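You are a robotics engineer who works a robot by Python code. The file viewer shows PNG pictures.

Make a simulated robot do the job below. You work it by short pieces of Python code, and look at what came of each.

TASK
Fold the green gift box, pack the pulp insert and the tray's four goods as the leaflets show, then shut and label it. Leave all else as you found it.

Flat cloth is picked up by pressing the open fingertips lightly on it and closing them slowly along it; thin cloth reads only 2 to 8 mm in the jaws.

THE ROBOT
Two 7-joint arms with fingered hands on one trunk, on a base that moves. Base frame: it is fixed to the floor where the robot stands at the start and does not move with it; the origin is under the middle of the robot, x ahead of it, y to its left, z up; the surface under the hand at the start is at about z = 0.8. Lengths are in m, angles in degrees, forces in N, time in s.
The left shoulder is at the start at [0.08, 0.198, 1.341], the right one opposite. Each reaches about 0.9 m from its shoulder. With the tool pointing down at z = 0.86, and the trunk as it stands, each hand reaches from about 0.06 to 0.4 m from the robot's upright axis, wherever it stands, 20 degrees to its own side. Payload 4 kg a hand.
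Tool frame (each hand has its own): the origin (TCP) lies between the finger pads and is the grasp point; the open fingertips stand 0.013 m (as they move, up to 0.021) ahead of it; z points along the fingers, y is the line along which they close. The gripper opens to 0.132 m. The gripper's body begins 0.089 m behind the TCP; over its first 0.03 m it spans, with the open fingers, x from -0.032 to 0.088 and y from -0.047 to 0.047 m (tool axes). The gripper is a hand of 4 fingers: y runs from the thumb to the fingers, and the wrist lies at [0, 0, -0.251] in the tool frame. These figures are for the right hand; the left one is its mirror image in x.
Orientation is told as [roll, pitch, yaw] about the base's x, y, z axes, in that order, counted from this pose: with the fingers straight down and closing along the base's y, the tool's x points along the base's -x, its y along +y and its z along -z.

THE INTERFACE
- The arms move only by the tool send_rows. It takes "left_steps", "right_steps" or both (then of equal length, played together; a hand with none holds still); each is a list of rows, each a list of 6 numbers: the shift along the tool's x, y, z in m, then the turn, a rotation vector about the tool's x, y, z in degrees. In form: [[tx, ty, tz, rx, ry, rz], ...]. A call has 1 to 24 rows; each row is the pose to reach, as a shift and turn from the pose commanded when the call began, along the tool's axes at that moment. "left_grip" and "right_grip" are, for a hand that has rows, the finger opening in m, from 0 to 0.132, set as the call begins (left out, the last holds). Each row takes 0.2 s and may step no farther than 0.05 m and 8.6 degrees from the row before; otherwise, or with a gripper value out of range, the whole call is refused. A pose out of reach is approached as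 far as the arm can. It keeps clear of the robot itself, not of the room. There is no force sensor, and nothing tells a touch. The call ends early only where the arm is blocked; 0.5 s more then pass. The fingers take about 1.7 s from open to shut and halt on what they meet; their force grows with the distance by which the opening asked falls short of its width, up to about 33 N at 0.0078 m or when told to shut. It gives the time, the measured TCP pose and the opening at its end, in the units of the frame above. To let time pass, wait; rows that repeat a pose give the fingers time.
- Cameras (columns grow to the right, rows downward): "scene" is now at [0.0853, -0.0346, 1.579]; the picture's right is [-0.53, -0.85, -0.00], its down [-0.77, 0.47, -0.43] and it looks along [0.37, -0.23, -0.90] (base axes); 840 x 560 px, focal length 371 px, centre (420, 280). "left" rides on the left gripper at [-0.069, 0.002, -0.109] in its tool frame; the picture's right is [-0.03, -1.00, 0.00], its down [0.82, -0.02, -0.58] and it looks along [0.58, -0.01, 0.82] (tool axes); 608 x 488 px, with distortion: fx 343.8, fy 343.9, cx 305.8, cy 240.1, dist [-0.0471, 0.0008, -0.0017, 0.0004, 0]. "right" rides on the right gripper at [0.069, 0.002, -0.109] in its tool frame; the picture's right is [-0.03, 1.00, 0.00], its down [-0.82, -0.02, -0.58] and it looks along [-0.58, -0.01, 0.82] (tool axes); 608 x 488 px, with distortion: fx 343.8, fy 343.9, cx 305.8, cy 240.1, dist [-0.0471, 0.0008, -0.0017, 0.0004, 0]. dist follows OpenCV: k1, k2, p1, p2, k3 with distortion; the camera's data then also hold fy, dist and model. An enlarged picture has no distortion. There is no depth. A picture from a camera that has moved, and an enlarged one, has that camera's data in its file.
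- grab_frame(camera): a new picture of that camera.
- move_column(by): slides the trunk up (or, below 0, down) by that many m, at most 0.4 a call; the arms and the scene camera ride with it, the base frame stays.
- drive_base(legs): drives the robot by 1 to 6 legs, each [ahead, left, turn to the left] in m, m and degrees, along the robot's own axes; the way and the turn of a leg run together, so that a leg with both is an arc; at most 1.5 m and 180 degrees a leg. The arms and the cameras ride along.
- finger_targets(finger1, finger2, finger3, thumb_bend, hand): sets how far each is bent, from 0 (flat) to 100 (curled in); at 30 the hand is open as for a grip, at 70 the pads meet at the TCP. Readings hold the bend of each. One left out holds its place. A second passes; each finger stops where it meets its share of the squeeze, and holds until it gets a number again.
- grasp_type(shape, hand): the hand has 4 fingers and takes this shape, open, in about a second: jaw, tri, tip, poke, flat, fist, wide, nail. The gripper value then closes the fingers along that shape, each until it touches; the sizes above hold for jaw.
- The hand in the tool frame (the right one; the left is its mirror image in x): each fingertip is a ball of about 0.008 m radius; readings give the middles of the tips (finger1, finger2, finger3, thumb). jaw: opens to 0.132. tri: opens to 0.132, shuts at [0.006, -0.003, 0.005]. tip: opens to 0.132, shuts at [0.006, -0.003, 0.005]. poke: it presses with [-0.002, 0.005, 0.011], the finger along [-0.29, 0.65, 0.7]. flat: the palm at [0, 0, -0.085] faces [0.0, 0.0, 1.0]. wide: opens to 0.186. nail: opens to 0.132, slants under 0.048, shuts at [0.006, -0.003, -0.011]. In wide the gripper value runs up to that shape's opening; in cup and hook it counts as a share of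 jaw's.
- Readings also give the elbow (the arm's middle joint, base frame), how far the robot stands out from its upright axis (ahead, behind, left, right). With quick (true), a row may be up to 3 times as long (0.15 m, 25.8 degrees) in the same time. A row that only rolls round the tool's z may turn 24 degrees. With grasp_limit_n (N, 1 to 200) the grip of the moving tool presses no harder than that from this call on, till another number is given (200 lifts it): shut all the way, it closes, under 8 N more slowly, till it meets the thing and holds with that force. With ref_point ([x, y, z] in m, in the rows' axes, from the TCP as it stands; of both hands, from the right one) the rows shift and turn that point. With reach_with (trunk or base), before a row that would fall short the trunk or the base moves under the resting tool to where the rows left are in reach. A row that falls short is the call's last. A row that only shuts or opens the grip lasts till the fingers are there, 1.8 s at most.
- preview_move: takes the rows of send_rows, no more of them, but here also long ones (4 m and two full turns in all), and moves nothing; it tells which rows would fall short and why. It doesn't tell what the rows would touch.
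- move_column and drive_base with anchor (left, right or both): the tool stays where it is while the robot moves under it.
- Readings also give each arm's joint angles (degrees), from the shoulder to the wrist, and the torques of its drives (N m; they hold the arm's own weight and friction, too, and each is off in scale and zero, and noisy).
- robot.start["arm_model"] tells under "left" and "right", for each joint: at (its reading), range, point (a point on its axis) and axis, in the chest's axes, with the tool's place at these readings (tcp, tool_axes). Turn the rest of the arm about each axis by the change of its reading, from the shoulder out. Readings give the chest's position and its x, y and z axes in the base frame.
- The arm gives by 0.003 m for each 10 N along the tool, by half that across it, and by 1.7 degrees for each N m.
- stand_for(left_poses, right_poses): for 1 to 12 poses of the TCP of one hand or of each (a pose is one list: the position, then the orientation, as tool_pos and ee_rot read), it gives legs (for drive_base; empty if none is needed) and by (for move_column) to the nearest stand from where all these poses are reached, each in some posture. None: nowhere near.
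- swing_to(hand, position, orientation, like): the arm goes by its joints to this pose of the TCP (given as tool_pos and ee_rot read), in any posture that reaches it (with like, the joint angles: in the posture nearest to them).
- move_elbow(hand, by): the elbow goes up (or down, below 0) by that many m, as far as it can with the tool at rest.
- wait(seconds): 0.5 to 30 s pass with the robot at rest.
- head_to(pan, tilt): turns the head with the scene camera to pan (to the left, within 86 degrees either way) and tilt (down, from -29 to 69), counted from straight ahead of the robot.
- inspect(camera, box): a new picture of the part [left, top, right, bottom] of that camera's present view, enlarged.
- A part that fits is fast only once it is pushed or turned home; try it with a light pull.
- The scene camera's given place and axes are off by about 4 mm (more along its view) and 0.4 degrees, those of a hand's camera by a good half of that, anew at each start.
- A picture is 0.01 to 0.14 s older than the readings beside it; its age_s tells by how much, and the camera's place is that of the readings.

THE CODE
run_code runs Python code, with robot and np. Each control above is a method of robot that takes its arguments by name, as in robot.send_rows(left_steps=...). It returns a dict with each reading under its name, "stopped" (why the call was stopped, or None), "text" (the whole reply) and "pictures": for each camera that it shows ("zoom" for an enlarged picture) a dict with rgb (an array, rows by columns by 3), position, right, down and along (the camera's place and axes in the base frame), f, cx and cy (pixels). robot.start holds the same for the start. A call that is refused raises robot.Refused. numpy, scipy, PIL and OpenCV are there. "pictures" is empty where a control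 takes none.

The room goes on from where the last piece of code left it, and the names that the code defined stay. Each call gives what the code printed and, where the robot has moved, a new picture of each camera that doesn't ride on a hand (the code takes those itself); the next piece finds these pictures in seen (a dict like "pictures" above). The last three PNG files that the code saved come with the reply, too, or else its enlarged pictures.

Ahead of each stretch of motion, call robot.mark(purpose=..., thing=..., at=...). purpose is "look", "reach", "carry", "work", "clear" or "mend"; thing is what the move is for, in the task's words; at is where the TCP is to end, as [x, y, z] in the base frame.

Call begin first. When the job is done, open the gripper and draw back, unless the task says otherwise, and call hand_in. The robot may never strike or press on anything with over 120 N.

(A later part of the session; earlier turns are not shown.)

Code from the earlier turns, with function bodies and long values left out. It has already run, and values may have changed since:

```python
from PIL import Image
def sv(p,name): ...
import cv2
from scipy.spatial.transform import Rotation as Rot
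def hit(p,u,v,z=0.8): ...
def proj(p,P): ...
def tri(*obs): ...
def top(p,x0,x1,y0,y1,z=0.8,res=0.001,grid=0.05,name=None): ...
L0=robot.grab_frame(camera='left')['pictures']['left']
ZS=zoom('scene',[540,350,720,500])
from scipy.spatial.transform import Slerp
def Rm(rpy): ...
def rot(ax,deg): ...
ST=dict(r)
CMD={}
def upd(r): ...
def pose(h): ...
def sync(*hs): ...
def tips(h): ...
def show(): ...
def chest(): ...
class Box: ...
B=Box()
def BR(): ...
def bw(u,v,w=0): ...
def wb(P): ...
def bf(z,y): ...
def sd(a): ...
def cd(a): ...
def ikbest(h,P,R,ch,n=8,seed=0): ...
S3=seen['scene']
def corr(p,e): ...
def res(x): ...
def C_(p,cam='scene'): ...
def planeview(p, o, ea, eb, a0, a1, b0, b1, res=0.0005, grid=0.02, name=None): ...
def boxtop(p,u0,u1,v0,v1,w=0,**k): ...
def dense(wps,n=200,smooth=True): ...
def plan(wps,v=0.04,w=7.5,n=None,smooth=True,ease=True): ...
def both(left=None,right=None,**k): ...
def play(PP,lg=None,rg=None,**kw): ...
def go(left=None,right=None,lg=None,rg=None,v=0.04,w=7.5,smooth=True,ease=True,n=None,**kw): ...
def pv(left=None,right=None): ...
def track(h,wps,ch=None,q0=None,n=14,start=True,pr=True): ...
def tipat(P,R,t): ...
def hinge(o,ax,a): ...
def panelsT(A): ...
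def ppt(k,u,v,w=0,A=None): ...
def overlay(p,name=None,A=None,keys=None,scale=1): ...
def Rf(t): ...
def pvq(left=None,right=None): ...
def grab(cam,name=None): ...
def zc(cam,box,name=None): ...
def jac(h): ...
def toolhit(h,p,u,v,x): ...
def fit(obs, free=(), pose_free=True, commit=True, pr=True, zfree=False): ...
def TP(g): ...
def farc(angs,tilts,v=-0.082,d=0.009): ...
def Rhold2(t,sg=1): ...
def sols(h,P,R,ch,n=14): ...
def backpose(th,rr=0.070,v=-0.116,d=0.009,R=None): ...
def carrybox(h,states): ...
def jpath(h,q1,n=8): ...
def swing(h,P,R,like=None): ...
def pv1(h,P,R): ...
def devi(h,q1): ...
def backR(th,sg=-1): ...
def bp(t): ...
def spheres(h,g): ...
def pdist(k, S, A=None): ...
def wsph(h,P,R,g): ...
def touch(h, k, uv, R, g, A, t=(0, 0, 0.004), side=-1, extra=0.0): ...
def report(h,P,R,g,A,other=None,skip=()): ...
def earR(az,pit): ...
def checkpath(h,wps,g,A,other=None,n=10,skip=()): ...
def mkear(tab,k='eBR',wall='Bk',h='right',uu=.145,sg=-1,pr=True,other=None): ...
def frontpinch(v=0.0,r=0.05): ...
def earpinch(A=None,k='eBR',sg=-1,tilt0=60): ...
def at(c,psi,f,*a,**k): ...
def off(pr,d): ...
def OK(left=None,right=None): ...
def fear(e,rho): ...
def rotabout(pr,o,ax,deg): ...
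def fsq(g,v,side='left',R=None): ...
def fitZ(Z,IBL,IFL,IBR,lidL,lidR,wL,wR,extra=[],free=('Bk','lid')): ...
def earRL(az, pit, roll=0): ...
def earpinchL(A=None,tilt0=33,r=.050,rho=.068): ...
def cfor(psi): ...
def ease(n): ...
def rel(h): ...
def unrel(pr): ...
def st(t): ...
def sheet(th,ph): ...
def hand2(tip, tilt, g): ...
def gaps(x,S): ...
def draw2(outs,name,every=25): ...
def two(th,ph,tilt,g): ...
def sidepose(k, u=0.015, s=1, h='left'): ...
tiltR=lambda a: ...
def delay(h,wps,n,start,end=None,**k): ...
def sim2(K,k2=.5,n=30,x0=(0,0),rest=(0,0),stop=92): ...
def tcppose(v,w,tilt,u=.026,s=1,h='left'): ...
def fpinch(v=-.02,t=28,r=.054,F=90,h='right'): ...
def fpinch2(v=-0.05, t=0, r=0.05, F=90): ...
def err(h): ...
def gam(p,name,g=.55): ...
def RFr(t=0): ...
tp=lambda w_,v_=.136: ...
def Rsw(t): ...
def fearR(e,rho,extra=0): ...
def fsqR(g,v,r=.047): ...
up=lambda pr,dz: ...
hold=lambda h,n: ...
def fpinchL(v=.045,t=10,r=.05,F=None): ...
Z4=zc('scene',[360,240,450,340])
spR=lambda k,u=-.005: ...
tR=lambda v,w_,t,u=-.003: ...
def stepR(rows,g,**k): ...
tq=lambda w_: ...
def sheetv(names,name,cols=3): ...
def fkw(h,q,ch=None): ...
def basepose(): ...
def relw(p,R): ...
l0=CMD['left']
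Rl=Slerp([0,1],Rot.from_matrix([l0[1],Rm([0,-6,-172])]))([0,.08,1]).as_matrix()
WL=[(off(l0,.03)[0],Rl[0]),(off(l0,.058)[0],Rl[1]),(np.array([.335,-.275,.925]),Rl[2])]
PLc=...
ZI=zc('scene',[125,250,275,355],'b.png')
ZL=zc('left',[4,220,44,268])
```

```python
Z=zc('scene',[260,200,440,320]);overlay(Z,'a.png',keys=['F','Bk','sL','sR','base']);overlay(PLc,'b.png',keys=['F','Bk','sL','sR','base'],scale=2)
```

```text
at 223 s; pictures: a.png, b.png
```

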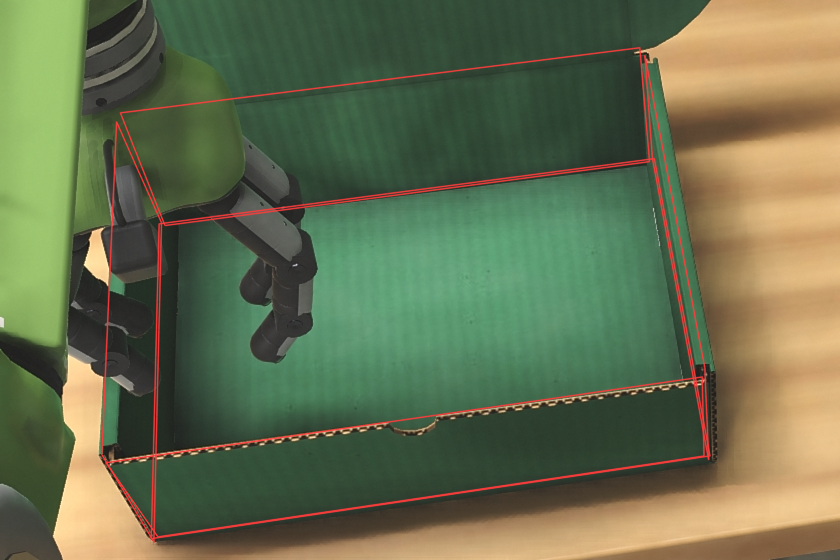

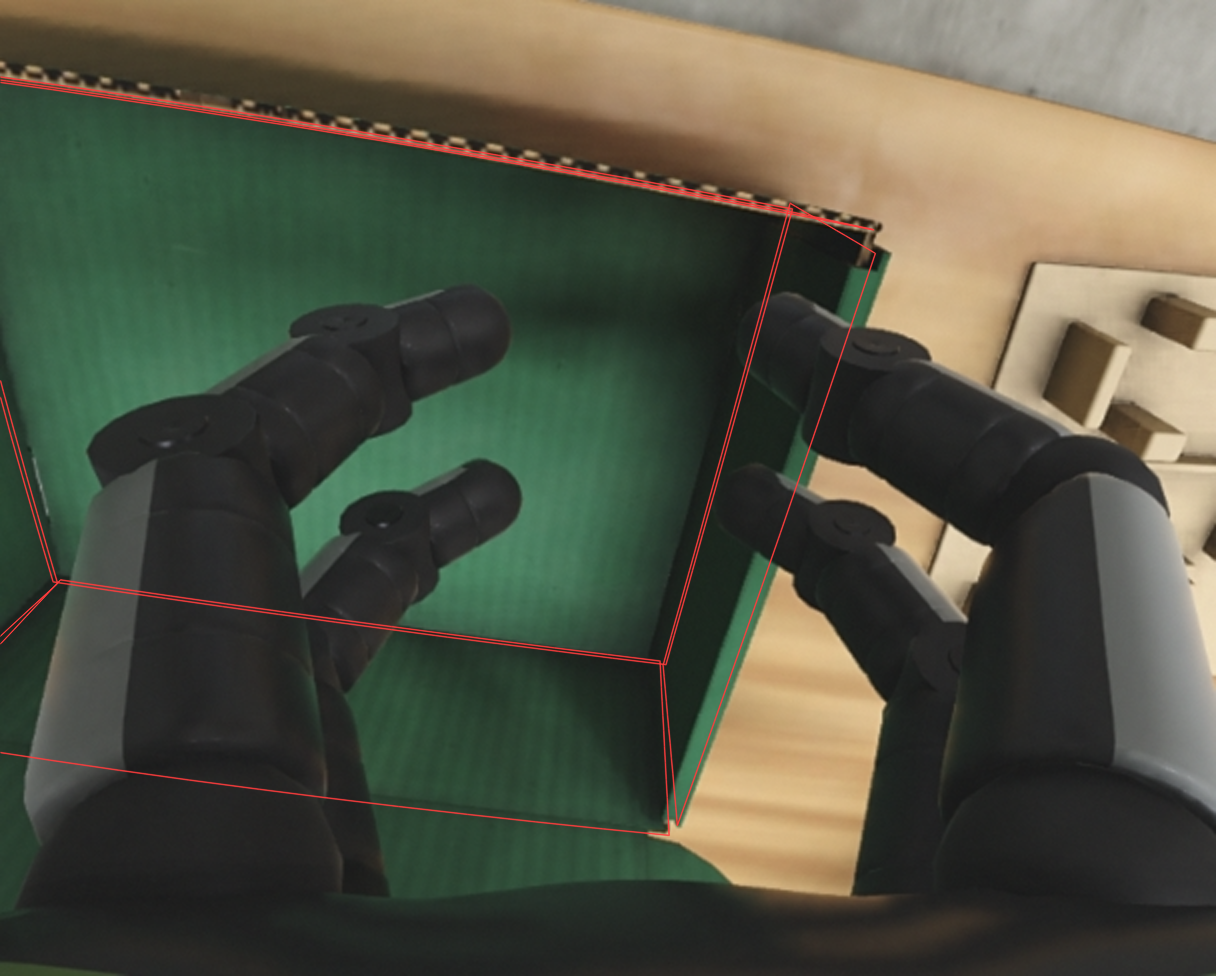

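```python
for px in[(424,134),(334,407),(444.5,126.5),(343,411)]: print(wb(hit(PLc,*px,.8025+.0865)).round(4))
for px in[(696,365),(646,62),(716,370),(658,60)]: print(wb(hit(Z,*px,.8025+.0865)).round(4))
def presspose(u,v,w_,t=20):
    # closed left hand, camera toward -u; (u,v,w) is the middle of the lower fingertip pair
    z=np.array([sd(t),0,-cd(t)]);x=np.array([cd(t),0,sd(t)]);R=BR()@np.array([x,np.cross(z,x),z]).T
    return tipat(bw(u,v,w_),R,[-.018,0,.005])
pp=presspose(-.01,-.1415,.108)
W=[presspose(-.04,-.02,.122,10),pp]
track('left',W,n=3)
if OK(left=W+[presspose(-.01,-.1415,.08)]):
    robot.mark(purpose='work',thing='top of the right wall of the box',at=[float(x) for x in presspose(-.01,-.1415,.095)[0]])
    go(left=W,lg=0,v=.035);show();print(wb(tips('left')).round(4))
    PLc=grab('left');gam(PLc,'a.png');Z3=zc('scene',[398,270,428,300],'b.png')
```

```text
[-0.0999  0.1331  0.0865]
[0.0915 0.1334 0.0865]
[-0.1045  0.1409  0.0865]
[0.095  0.1408 0.0865]
[-0.1045 -0.1355  0.0865]
[ 0.0938 -0.1392  0.0865]
[-0.1089 -0.1443  0.0865]
[ 0.0942 -0.1457  0.0865]
0.0000 [  -5.   27.   51.   22.   50. -133.  -29.] elb [ 0.05 -0.25  1.16] wr [ 0.36 -0.27  1.17]
0.0000 [ -12.   25.   48.   30.   42. -123.  -33.] elb [ 0.05 -0.28  1.15] wr [ 0.34 -0.34  1.18]
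0.0000 [ -20.   28.   42.   34.   32. -111.  -35.] elb [ 0.04 -0.31  1.14] wr [ 0.33 -0.42  1.18]
0.0000 [-28.  37.  31.  30.  20. -96. -33.] elb [ 0.05 -0.36  1.15] wr [ 0.32 -0.5   1.16]
every row is in reach
left [ 0.4042 -0.4987  0.9235] [-0.1, 19.9, 180.0] grip 0.0004 err [-0.001   0.0028  0.0021] q [-28.2, 35.6, 33.0, 30.2, 20.1, -97.1, -32.6]
right [ 0.1849 -0.9751  0.9478] [27.9, -0.1, -124.7] grip 0.0 err [-0.0003 -0.0013 -0.0022] q [45.8, -27.7, 92.9, 40.0, 32.8, -92.6, 17.0]
base [-0.2687, -0.427, 0.4] chest [-0.2678, -0.4294, 1.3147] stopped None t 225.2
[[-0.0106 -0.1437  0.1103]
 [ 0.0225 -0.1457  0.1234]
 [ 0.0228 -0.1341  0.1222]
 [-0.0107 -0.1335  0.1101]]
at 225 s; pictures: scene, a.png, b.png
```

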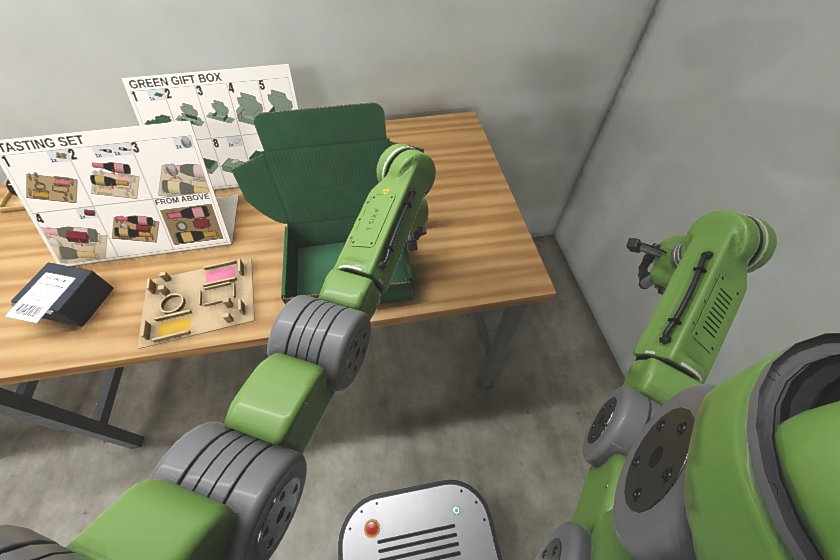

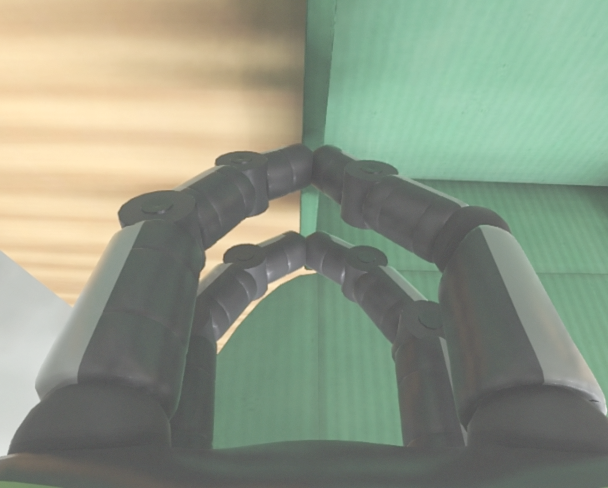

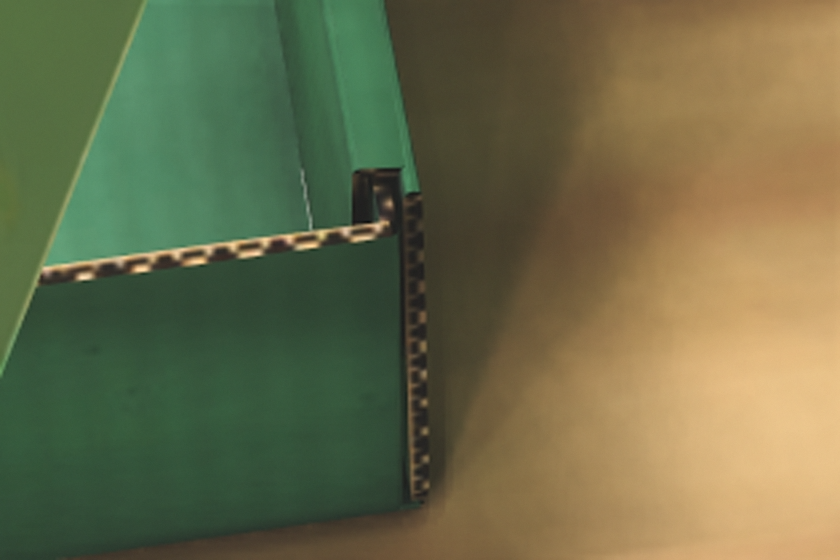

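```python
play(dict(left=[presspose(-.01,-.1425,w_) for w_ in(.101,.094,.087,.081,.079,.079)]),lg=0)
print(err('left'),wb(tips('left')).round(4),ST['left_joint torques'])
PLc=grab('left');gam(PLc,'a.png');Z3b=zc('scene',[398,270,428,300],'b.png')
```

```text
[0.0002 0.0008 0.0137] [[-0.0091 -0.1476  0.0931]
 [ 0.023  -0.1483  0.1055]
 [ 0.0239 -0.139   0.105 ]
 [-0.011  -0.1402  0.0951]] [-0.15, 13.86, 4.49, 0.47, 0.85, 0.54, 0.13]
at 227 s; pictures: scene, a.png, b.png
```

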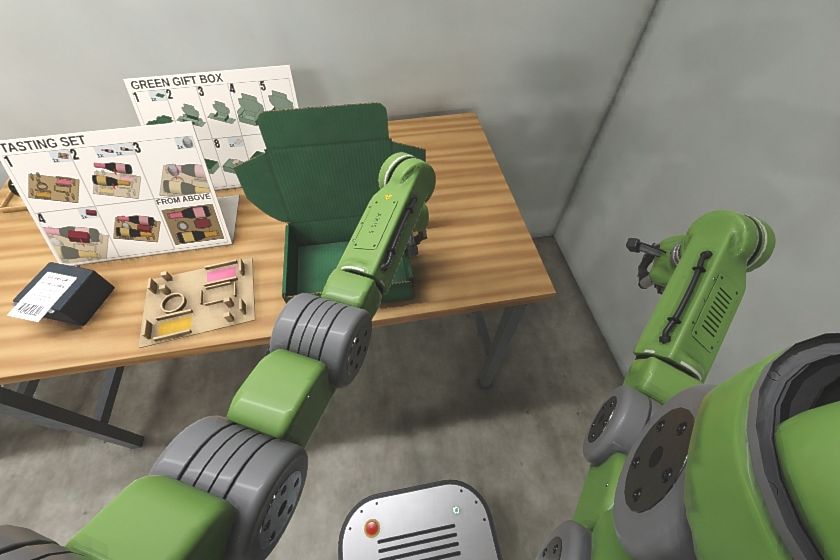

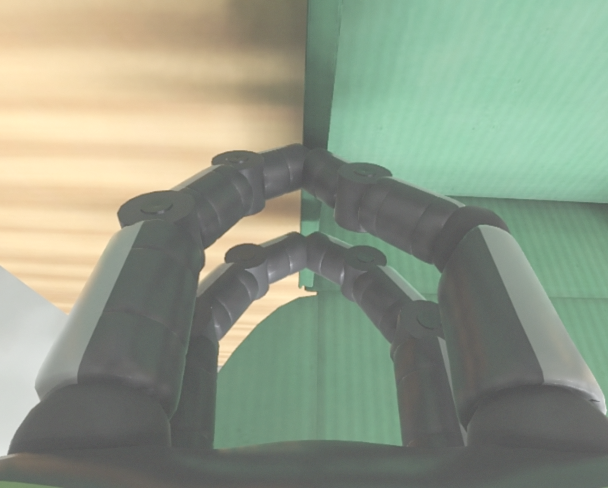

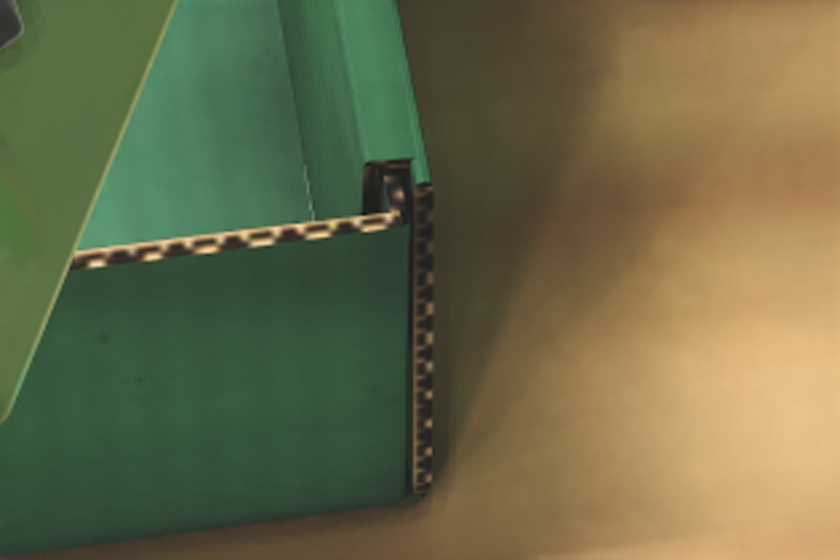

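```python
W=[presspose(-.01,-.1425,.112),presspose(-.03,-.05,.12,16),presspose(-.035,.03,.12,14)]
if OK(left=W):
    go(left=W,lg=0,v=.035)
    PLc=grab('left');gam(PLc,'a.png');q=proj(PLc,[bw(.055,-.132),bw(-.055,-.132),bw(.055,.132),bw(-.055,.132)]);print(q)
    def zt(p,name,r=28): 
        x,y=int(p[0]),int(p[1]);x=min(max(x,r),608-r);y=min(max(y,r),488-r);z=zc('left',[x-r,y-r,x+r,y+r]);return np.clip((z['rgb']/255.)**.6*280,0,255).astype(np.uint8)
    Image.fromarray(np.hstack([zt(p,None,36) for p in q])).save('b.png');Z3b=zc('scene',[398,270,428,300],'c.png')
```

```text
every row is in reach
[[ 99.1143 166.5849]
 [ 21.2016   9.9597]
 [432.5168 173.0702]
 [488.7159  17.287 ]]
at 228 s; pictures: scene, a.png, c.png
```

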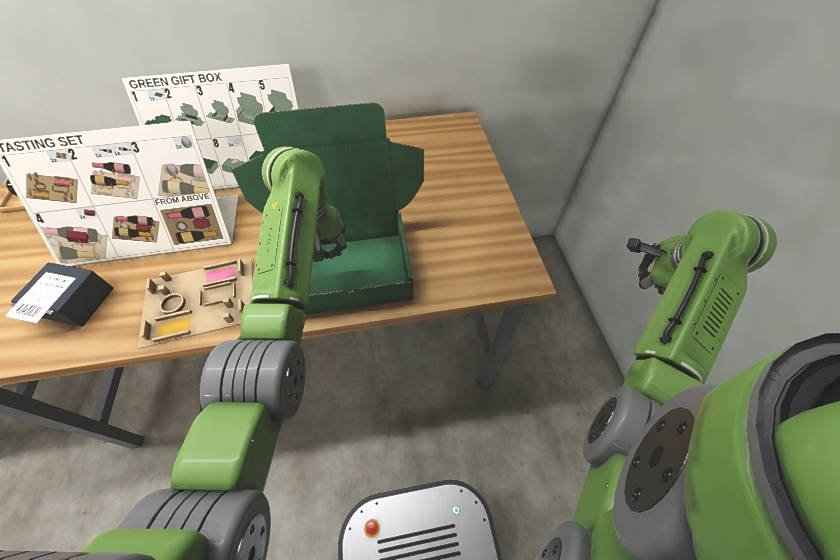

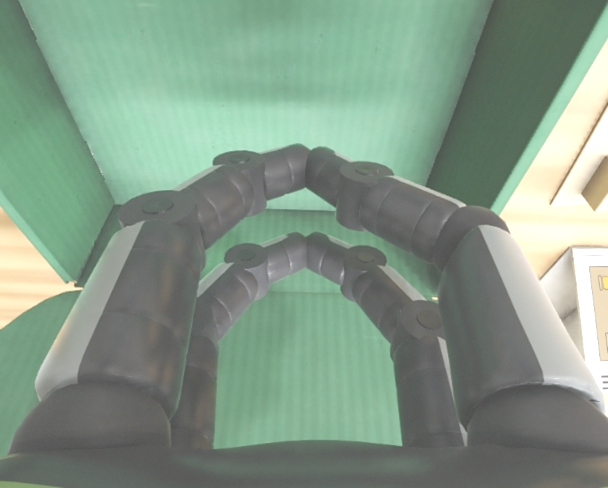

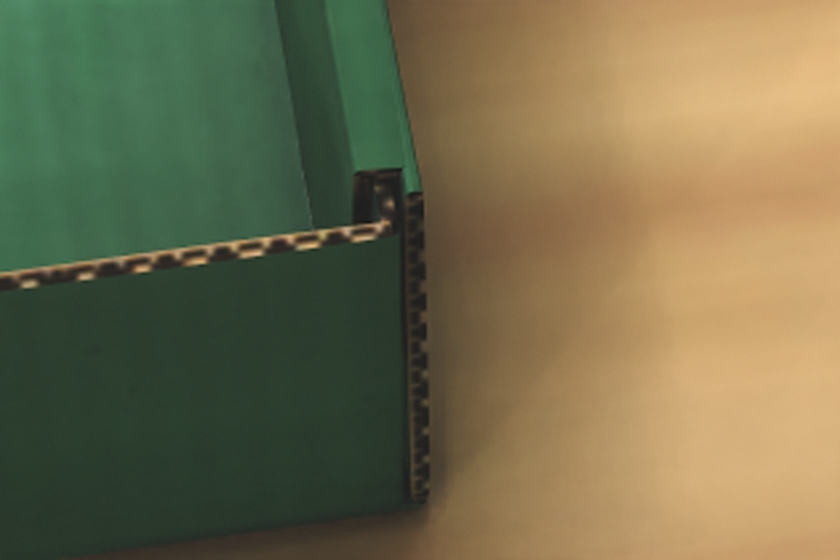

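```python
ims=[cv2.resize(zt(p,None,30),(480,480)) for p in q]
Image.fromarray(np.vstack([np.hstack([ims[1],ims[3]]),np.hstack([ims[0],ims[2]])])).save('d.png')
```

```text
at 228 s; pictures: d.png
```

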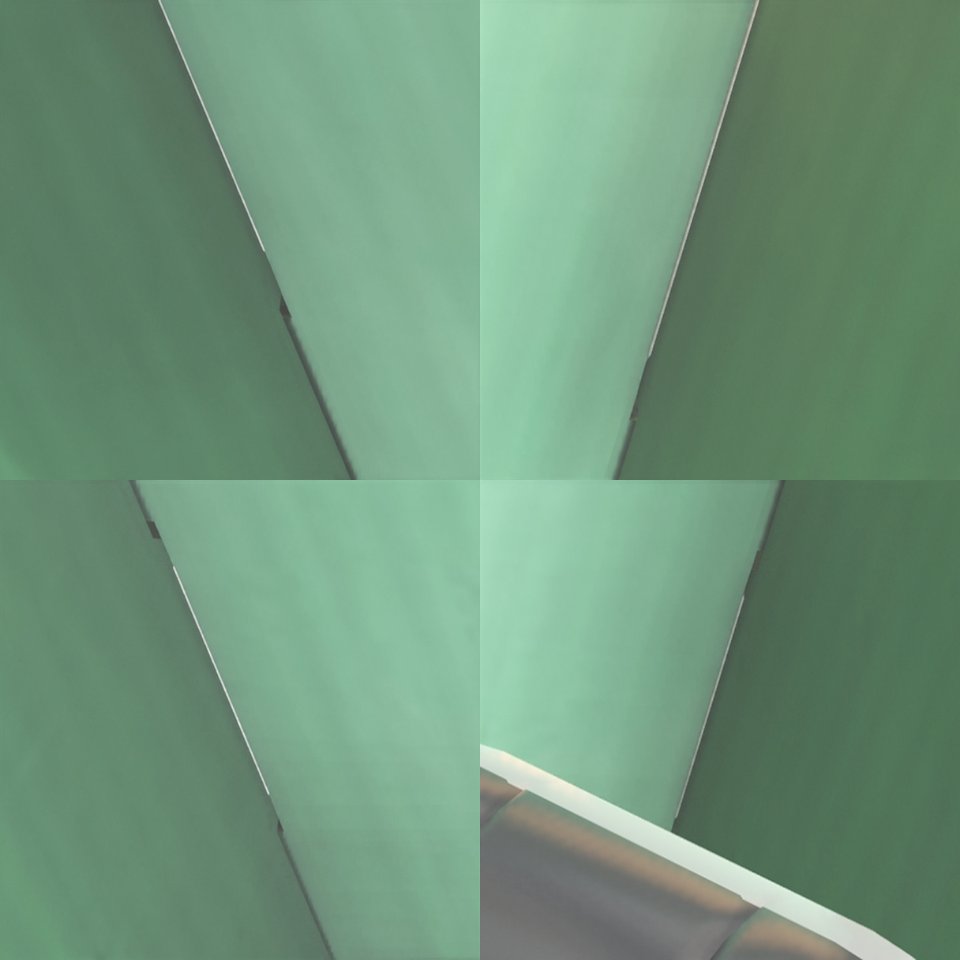

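```python
a=[wb(hit(PLc,*px,.8025+.0865)) for px in[(592,20),(520,150),(607,40),(535,152)]];print(np.round(a,4))
vL=.1385
W=[presspose(-.015,.11,.116,14),presspose(-.01,vL,.106,14)]
if OK(left=W+[presspose(-.01,vL,.08,14)]):
    robot.mark(purpose='work',thing='top of the left wall of the box',at=[float(x) for x in presspose(-.01,vL,.095,14)[0]])
    go(left=W,lg=0,v=.03);print(err('left'),wb(tips('left')).round(4))
    PLc=grab('left');gam(PLc,'a.png')
```

```text
[[-0.0794  0.1277  0.0865]
 [-0.0261  0.1273  0.0865]
 [-0.0735  0.1372  0.0865]
 [-0.0253  0.1348  0.0865]]
every row is in reach
[-0.0019  0.002   0.0011] [[-0.0111  0.1346  0.1074]
 [ 0.0221  0.1339  0.1162]
 [ 0.0229  0.1432  0.1156]
 [-0.0125  0.143   0.1089]]
at 230 s; pictures: scene, a.png
```

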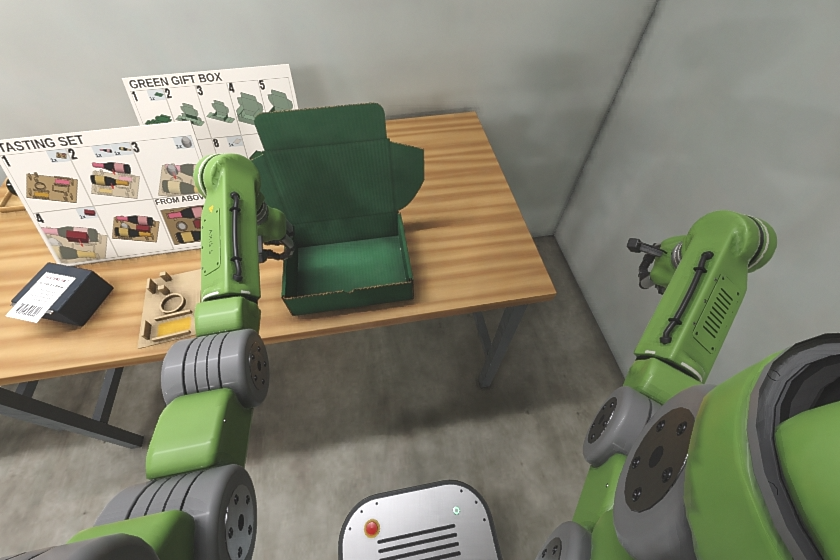

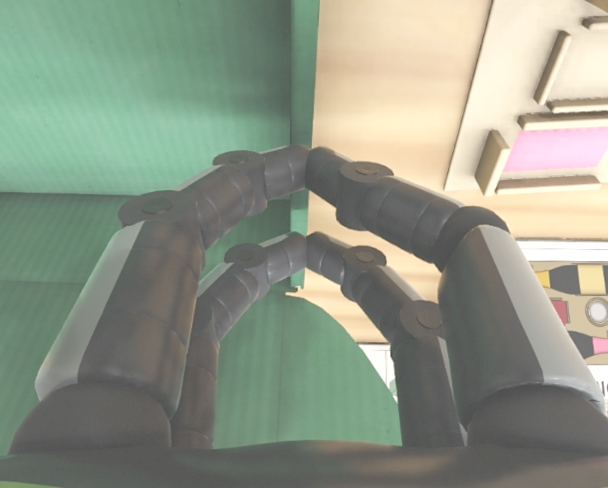

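```python
PLi=PLc
play(dict(left=[presspose(-.01,vL,w_,14) for w_ in(.099,.092,.086,.080,.079,.079)]),lg=0)
print(err('left'),wb(tips('left')).round(4),ST['left_joint torques'])
a=top(C_(S3) if 'cal' not in S3 else S3,.26,.52,-.16,.16,z=.803,res=.0005,grid=.02);b=top(ZI,.26,.52,-.16,.16,z=.803,res=.0005,grid=.02);c=top(C_(L0,'left'),.26,.52,-.16,.16,z=.803,res=.0005,grid=.02);d=top(PLi,.26,.52,-.16,.16,z=.803,res=.0005,grid=.02)
Image.fromarray(np.vstack([np.hstack([a,b]),np.hstack([c,d])])).save('a.png')
```

```text
[-0.0006  0.0002  0.0134] [[-0.01    0.1346  0.0941]
 [ 0.0234  0.1321  0.1016]
 [ 0.0242  0.1414  0.1009]
 [-0.012   0.1431  0.0943]] [1.52, 10.89, 4.06, 0.16, -1.1, -0.39, 0.12]
at 231 s; pictures: scene, a.png
```

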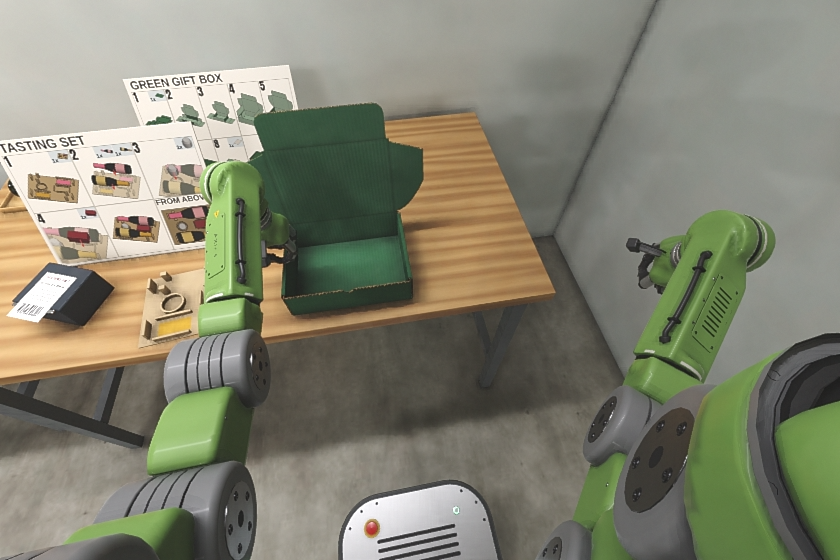

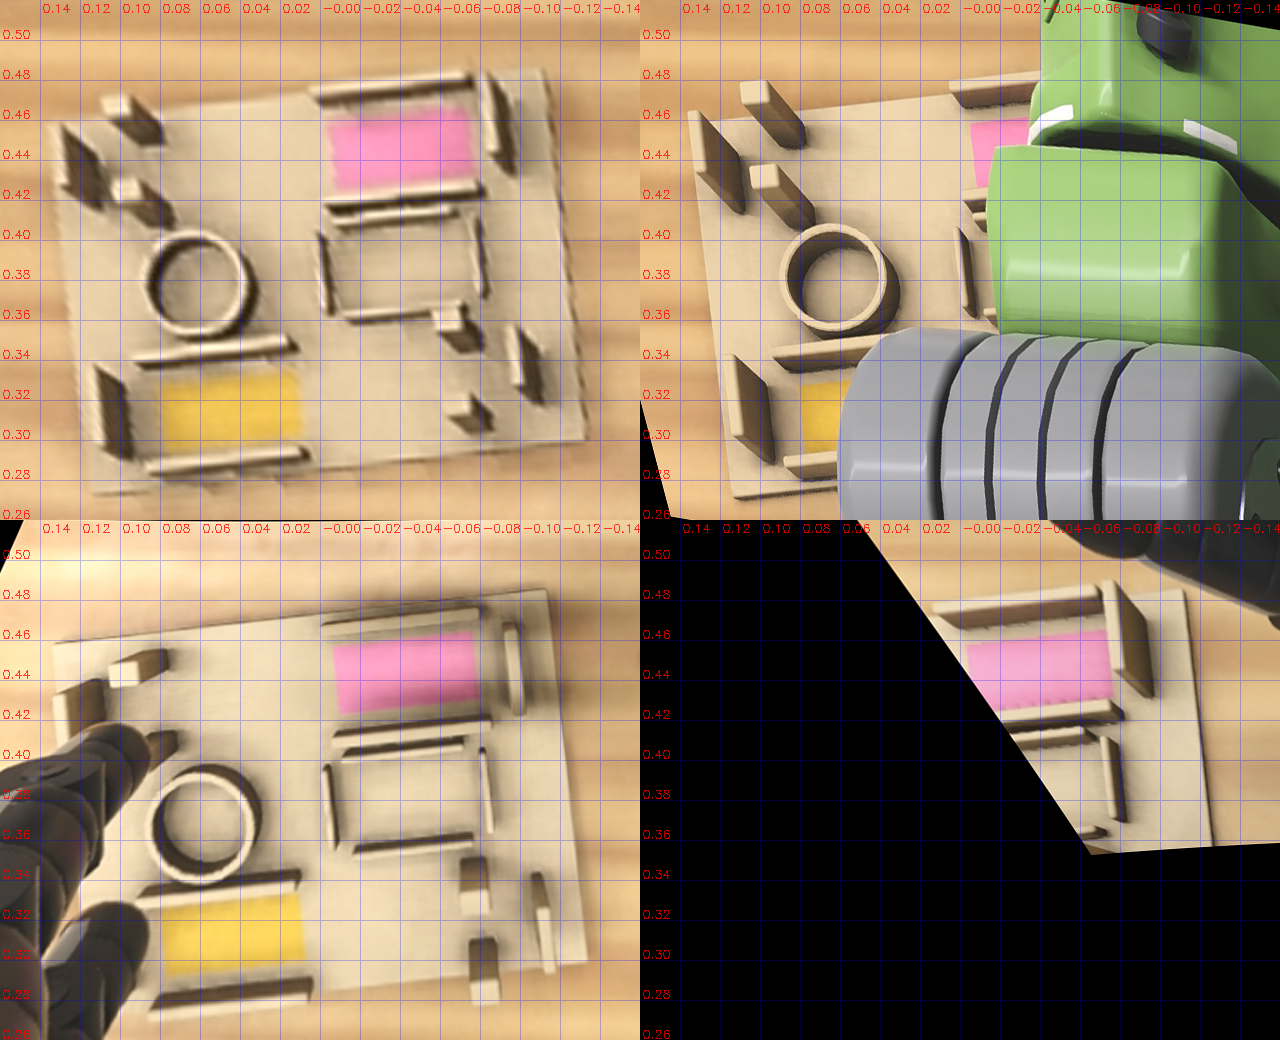

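```python
def leg(p0,p1):
    th=np.radians(p1[2]-p0[2]);d=rot('z',-p0[2])[:2,:2]@(np.array(p1[:2])-p0[:2])
    M=np.eye(2) if abs(th)<1e-4 else np.array([[np.sin(th),np.cos(th)-1],[1-np.cos(th),np.sin(th)]])/th
    a=np.linalg.solve(M,d);return [float(a[0]),float(a[1]),float(np.degrees(th))]
def drive(*ps,**k):
    p=np.array(ST['robot x, y, heading'],float);L=[]
    for q in ps: L.append(leg(p,q));p=np.array(q,float)
    o0,R0_=basepose();r=upd(robot.drive_base(legs=L,**k));o1,R1_=basepose()
    if r['stopped']: print('STOPPED',r['stopped']);print(r['text'][:500]);sync()
    elif not k.get('anchor'):
        D=R1_@R0_.T
        for h in('left','right'): CMD[h]=(o1+D@(CMD[h][0]-o0),D@CMD[h][1])
    return r
ringW=np.array([.3725,.0565]);Rins=Rm([0,0,186.3])
stand1=[-.17,-.32,0.4];dxy=np.array(stand1[:2])-ST['robot x, y, heading'][:2]
W=[presspose(-.012,vL+.005,.113,13),(np.r_[ringW-dxy,.905],Rins)]
track('left',W,n=4)
if OK(left=W):
    robot.mark(purpose='reach',thing='pulp insert',at=[.3725,.0565,.817])
    go(left=W,lg=.062,v=.035) if False else None
    L=plan([CMD['left']]+W,v=.035);play(dict(left=L[:2]),lg=0);play(dict(left=L[2:]),lg=.062)
    drive(stand1);show();print(pose('left')[0]-CMD['left'][0])
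    PLc=grab('left');sv(PLc,'a.png');ZI=zc('scene',[130,230,430,430],'b.png')
```

```text
0.0000 [   1.   24.   38.   39.   33. -105.  -58.] elb [ 0.04 -0.23  1.11] wr [ 0.35 -0.22  1.13]
0.0000 [   2.   25.   42.   37.   38. -114.  -54.] elb [ 0.05 -0.22  1.13] wr [ 0.35 -0.21  1.17]
0.0000 [   6.   23.   45.   36.   41. -119.  -53.] elb [ 0.04 -0.21  1.13] wr [ 0.34 -0.18  1.17]
0.0000 [  12.   17.   51.   36.   45. -126.  -53.] elb [ 0.02 -0.19  1.13] wr [ 0.32 -0.12  1.17]
0.0000 [  21.   10.   56.   38.   48. -132.  -57.] elb [-0.01 -0.16  1.11] wr [ 0.27 -0.05  1.16]
every row is in reach
left [0.3713 0.0597 0.9042] [0.0, -0.1, -173.7] grip 0.0611 err [-0.0008  0.0044 -0.0008] q [21.2, 8.2, 57.8, 39.2, 49.0, -133.0, -56.2]
right [ 0.286  -0.8648  0.949 ] [27.9, -0.1, -124.7] grip 0.0 err [ 0.0057  0.0029 -0.001 ] q [45.8, -27.6, 92.8, 39.9, 32.8, -92.6, 17.0]
base [-0.1717, -0.3193, 0.2] chest [-0.168, -0.3202, 1.3132] stopped None t 236.1
[-0.0008  0.0044 -0.0008]
at 236 s; pictures: scene, a.png, b.png
```

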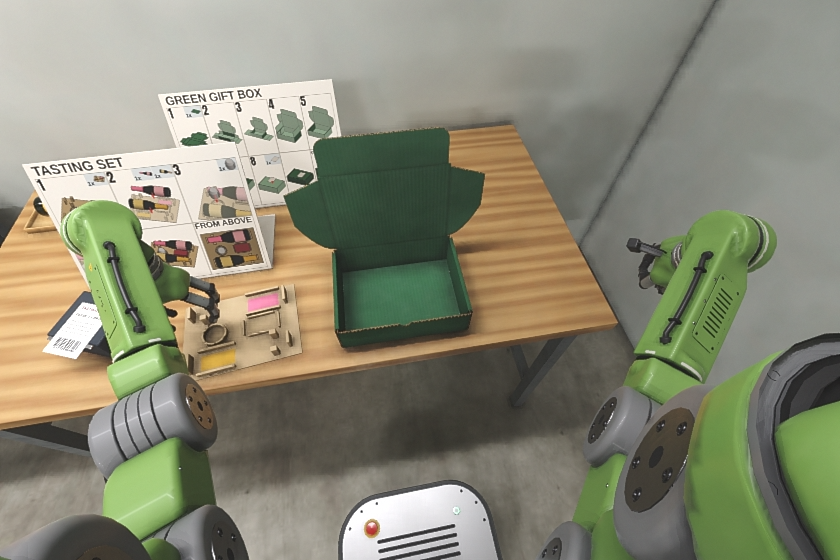

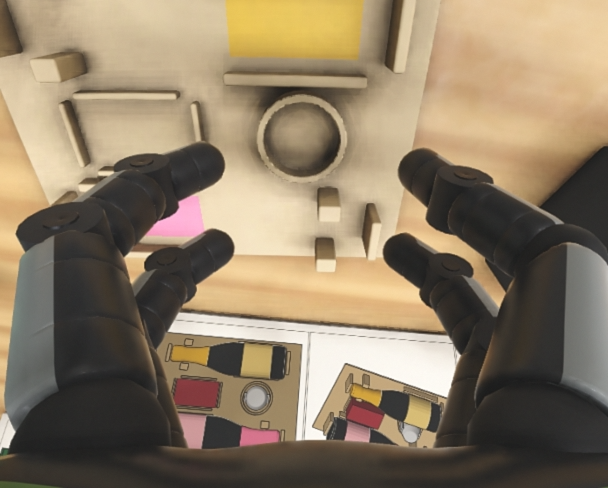

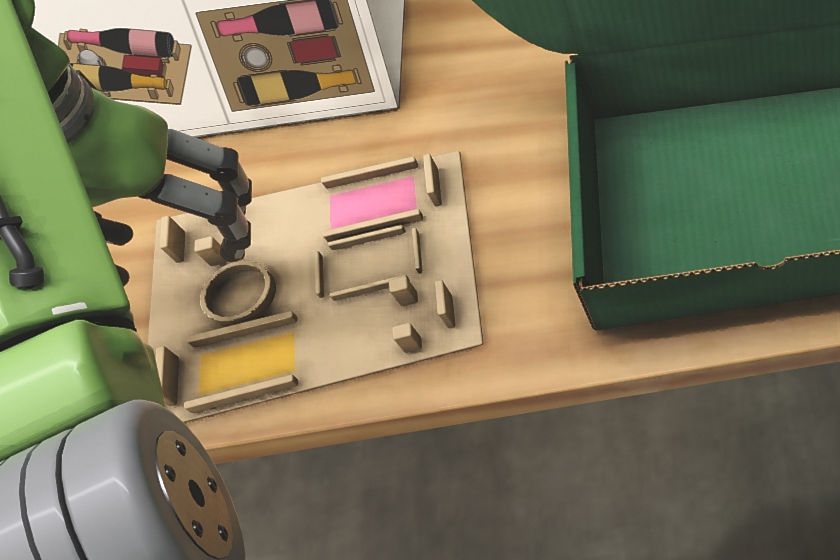

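```python
print('ring',tri((PLc,302,136),(ZI,235.5,292)))
print('rail',tri((PLc,226,77),(ZI,292,314)),tri((PLc,366,80),(ZI,190,342)))
print('post',tri((PLc,329,211),(ZI,206,245)),tri((PLc,45,70),(ZI,398,284)))
print('nest',tri((PLc,76,95),(ZI,388,280)),tri((PLc,178,96),(ZI,330,295)))
for px in[(459,152),(482,344)]: print(hit(ZI,*px,.8035).round(4))
for px in[(432,60),(385,258),(300,256),(230,254)]: print(hit(PLc,*px,.8035).round(4))
Z=zc('scene',[310,220,490,360]);overlay(Z,'a.png',keys=['F','Bk','sL','sR','base'])
```

```text
ring (array([0.3704, 0.0555, 0.8139]), [0.001, 0.001])
rail (array([0.3444, 0.0105, 0.8118]), [0.0011, 0.0011]) (array([0.3354, 0.0864, 0.8098]), [0.0005, 0.0005])
post (array([0.4117, 0.0787, 0.8245]), [0.0005, 0.0005]) (array([ 0.3474, -0.0764,  0.8297]), [0.0005, 0.0005])
nest (array([ 0.3582, -0.0662,  0.8229]), [0.0014, 0.0014]) (array([ 0.3578, -0.0166,  0.8096]), [0.0007, 0.0007])
[ 0.4839 -0.1131  0.8035]
[ 0.2989 -0.1341  0.8035]
[0.3207 0.1217 0.8035]
[0.4587 0.1322 0.8035]
[0.4657 0.0668 0.8035]
[0.4711 0.0132 0.8035]
at 236 s; pictures: a.png
```

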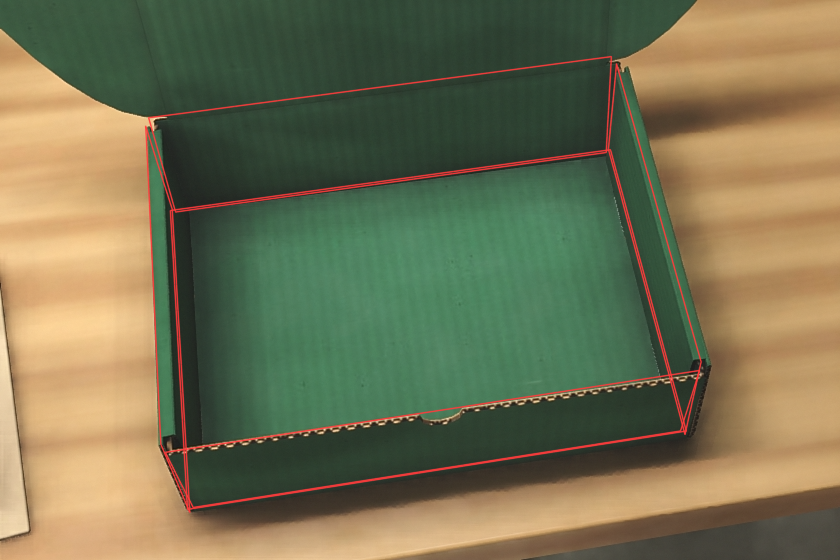

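```python
for px in[(190,208),(603,157),(202,440),(660,375)]: print(hit(Z,*px,.8025).round(4))
obs=[(Z,'base',(.101,.131),(190,208)),(Z,'base',(.101,-.131),(603,157)),(Z,'F',(-.185,.1375,-.001),(168,454)),(Z,'F',(-.185,-.1375,-.001),(702,376)),(Z,'Bk',(.186,.1375,-.001),(152,121)),(Z,'Bk',(.186,-.1375,-.001),(620,63)),(Z,'sL',(-.1035,.1405,-.0025),(187,513)),(Z,'sR',(-.1035,-.1405,-.0025),(694,437))]
fit(obs,free=('F','Bk'))
e=pose('left')[0]-CMD['left'][0]
g0=np.array([.371,.056,.8165])-np.array([-.0008,.003,0])
W=[(g0+[0,0,.035],Rins),(g0,Rins)]
if OK(left=W):
    go(left=W,lg=.062,v=.018);print(pose('left')[0],tips('left').round(4),ST['left_joint torques'])
    PLc=grab('left','a.png')
```

```text
[ 0.5015 -0.2319  0.8025]
[ 0.4967 -0.4947  0.8025]
[ 0.3387 -0.23    0.8025]
[ 0.3355 -0.4943  0.8025]
c [ 0.3982 -0.3623  0.8025] psi -0.6 {'F': 85.2, 'Bk': 87.4} res mm [ 0.5  0.7 -0.6 -0.9 -0.2 -0.2  0.6  0.1  1.3  0.1 -0.8  0.1  0.1 -0.1 -0.9  0.6]
every row is in reach
[0.3704 0.056  0.8175] [[0.356  0.0147 0.8122]
 [0.3927 0.0199 0.8132]
 [0.3844 0.0969 0.8129]
 [0.3483 0.0923 0.8115]] [-0.19, 19.61, 11.21, 5.96, -0.42, 0.17, 0.16]
at 238 s; pictures: scene, a.png
```

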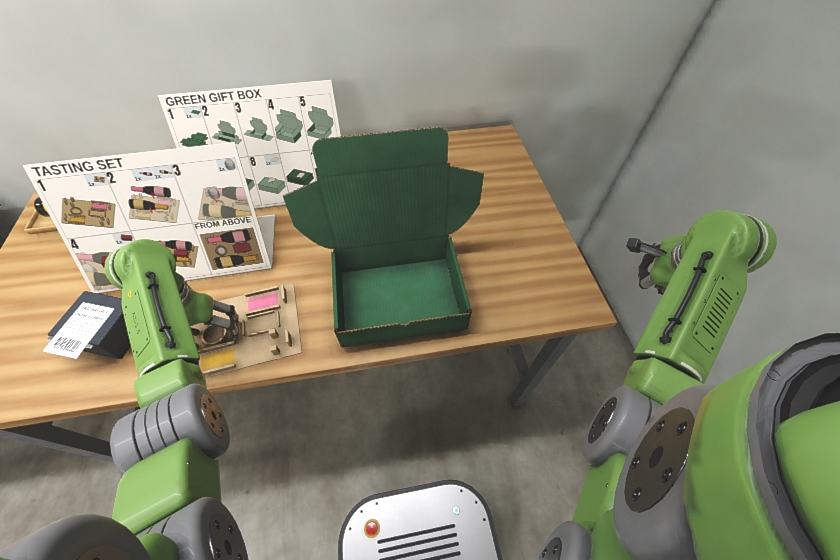

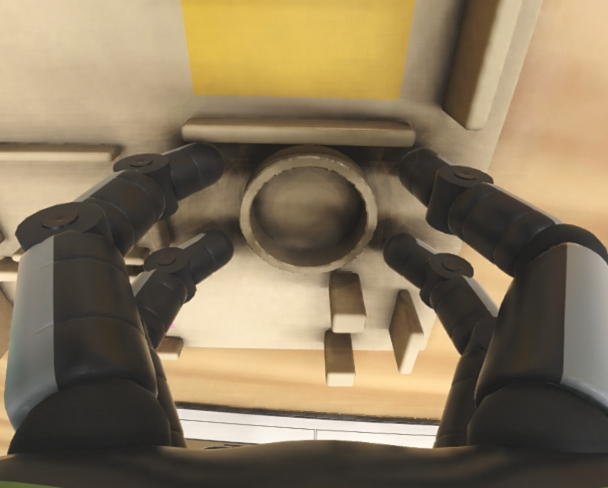

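```python
g1=(g0+[.001,0,-.0025],Rins)
play(dict(left=[g1]*5),lg=0,grasp_limit_n=15);print(pose('left')[0],ST['left_grip_width'],tips('left').round(4),ST['left_joint torques'])
gP=pose('left')
if .03<ST['left_grip_width']<.058:
    robot.mark(purpose='carry',thing='pulp insert',at=[.402,-.305,.82])
    go(left=[up(g1,.1)],lg=0,v=.018,grasp_limit_n=15);print(pose('left')[0],ST['left_grip_width'])
PLc=grab('left','a.png');ZI=zc('scene',[130,230,430,430],'b.png')
```

```text
[0.3735 0.0569 0.8179] 0.0398 [[0.3595 0.026  0.8131]
 [0.3946 0.0304 0.8121]
 [0.3873 0.0874 0.8135]
 [0.3534 0.0818 0.8123]] [0.29, 15.58, 9.42, 4.99, -0.37, -0.06, 0.12]
[0.3721 0.0563 0.9142] 0.0356
at 241 s; pictures: scene, a.png, b.png
```

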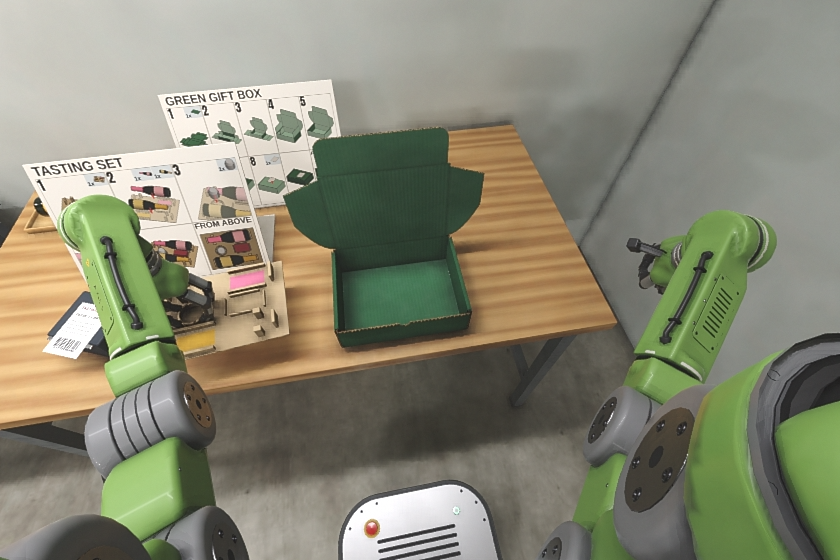

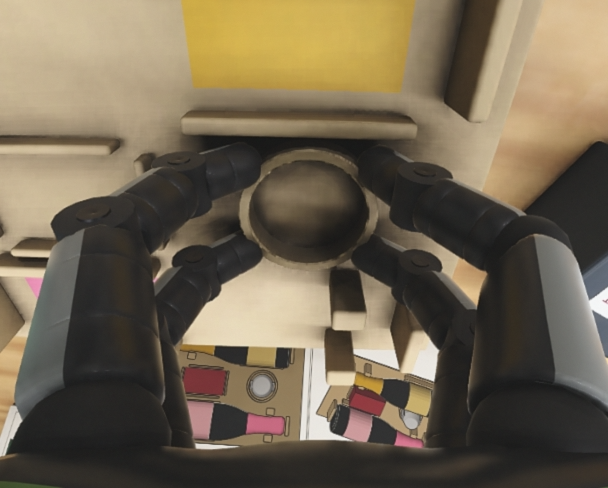

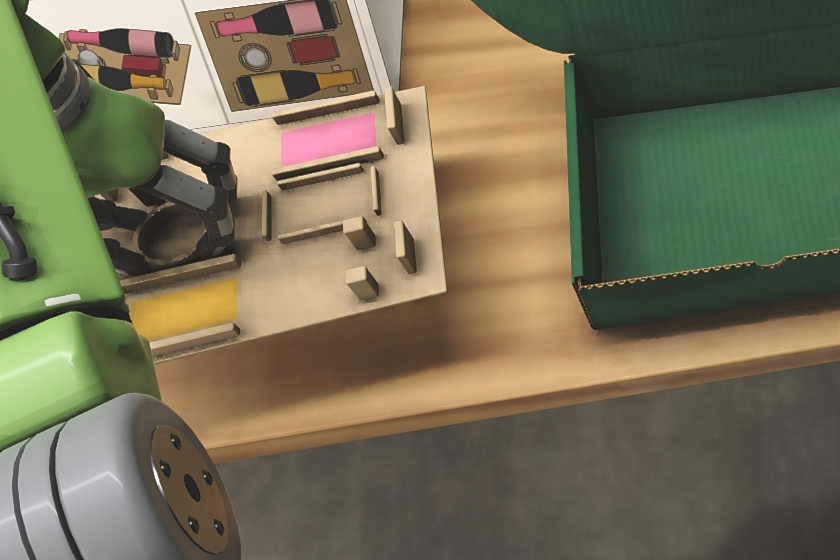

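```python
for px in[(425,86),(445,292)]: print(hit(ZI,*px,.8998).round(4))
Rb=Rm([0,0,180+B.psi]);bias=np.array([-.001,.0025,0])
t0=bw(.003,.057)*[1,1,0]-bias
Rmid=Slerp([0,1],Rot.from_matrix([Rins,Rb]))([.35,.9]).as_matrix()
W=[(np.array([.375,-.03,.93]),Rmid[0]),(np.array([.392,-.22,.93]),Rmid[1]),(t0+[0,0,.915],Rb)]
track('left',W+[(t0+[0,0,.82],Rb)],n=5)
if OK(left=W+[(t0+[0,0,.82],Rb)]):
    go(left=W,lg=0,v=.028,grasp_limit_n=15);show()
    PLc=grab('left','a.png');Z=zc('scene',[300,220,500,375],'b.png')
```

```text
[ 0.4827 -0.114   0.8998]
[ 0.296  -0.1346  0.8998]
0.0000 [  20.    8.   60.   38.   50. -134.  -55.] elb [ 0.09 -0.05  1.12] wr [0.37 0.05 1.17]
0.0000 [  10.    1.   69.   38.   52. -138.  -44.] elb [ 0.08 -0.09  1.12] wr [ 0.38 -0.03  1.18]
0.0000 [  -0.    0.   71.   36.   52. -137.  -36.] elb [ 0.08 -0.12  1.13] wr [ 0.38 -0.12  1.18]
0.0000 [ -11.    6.   68.   32.   50. -134.  -29.] elb [ 0.09 -0.16  1.13] wr [ 0.39 -0.22  1.18]
0.0000 [ -21.   17.   57.   27.   45. -127.  -25.] elb [ 0.12 -0.2   1.14] wr [ 0.4  -0.31  1.17]
0.0000 [ -21.   20.   41.   28.   35. -109.  -35.] elb [ 0.12 -0.2   1.11] wr [ 0.4  -0.31  1.07]
every row is in reach
left [ 0.4029 -0.3046  0.9142] [0.2, -0.1, 179.8] grip 0.036 err [ 0.0001  0.0033 -0.0008] q [-20.2, 16.5, 57.5, 27.7, 45.1, -126.7, -25.2]
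right [ 0.2847 -0.8668  0.9482] [27.9, 0.0, -124.8] grip 0.0 err [ 0.0044  0.0009 -0.0018] q [45.8, -27.6, 92.8, 39.9, 32.8, -92.6, 17.0]
base [-0.1719, -0.3194, 0.2] chest [-0.1691, -0.3225, 1.3138] stopped None t 245.3
at 245 s; pictures: scene, a.png, b.png
```

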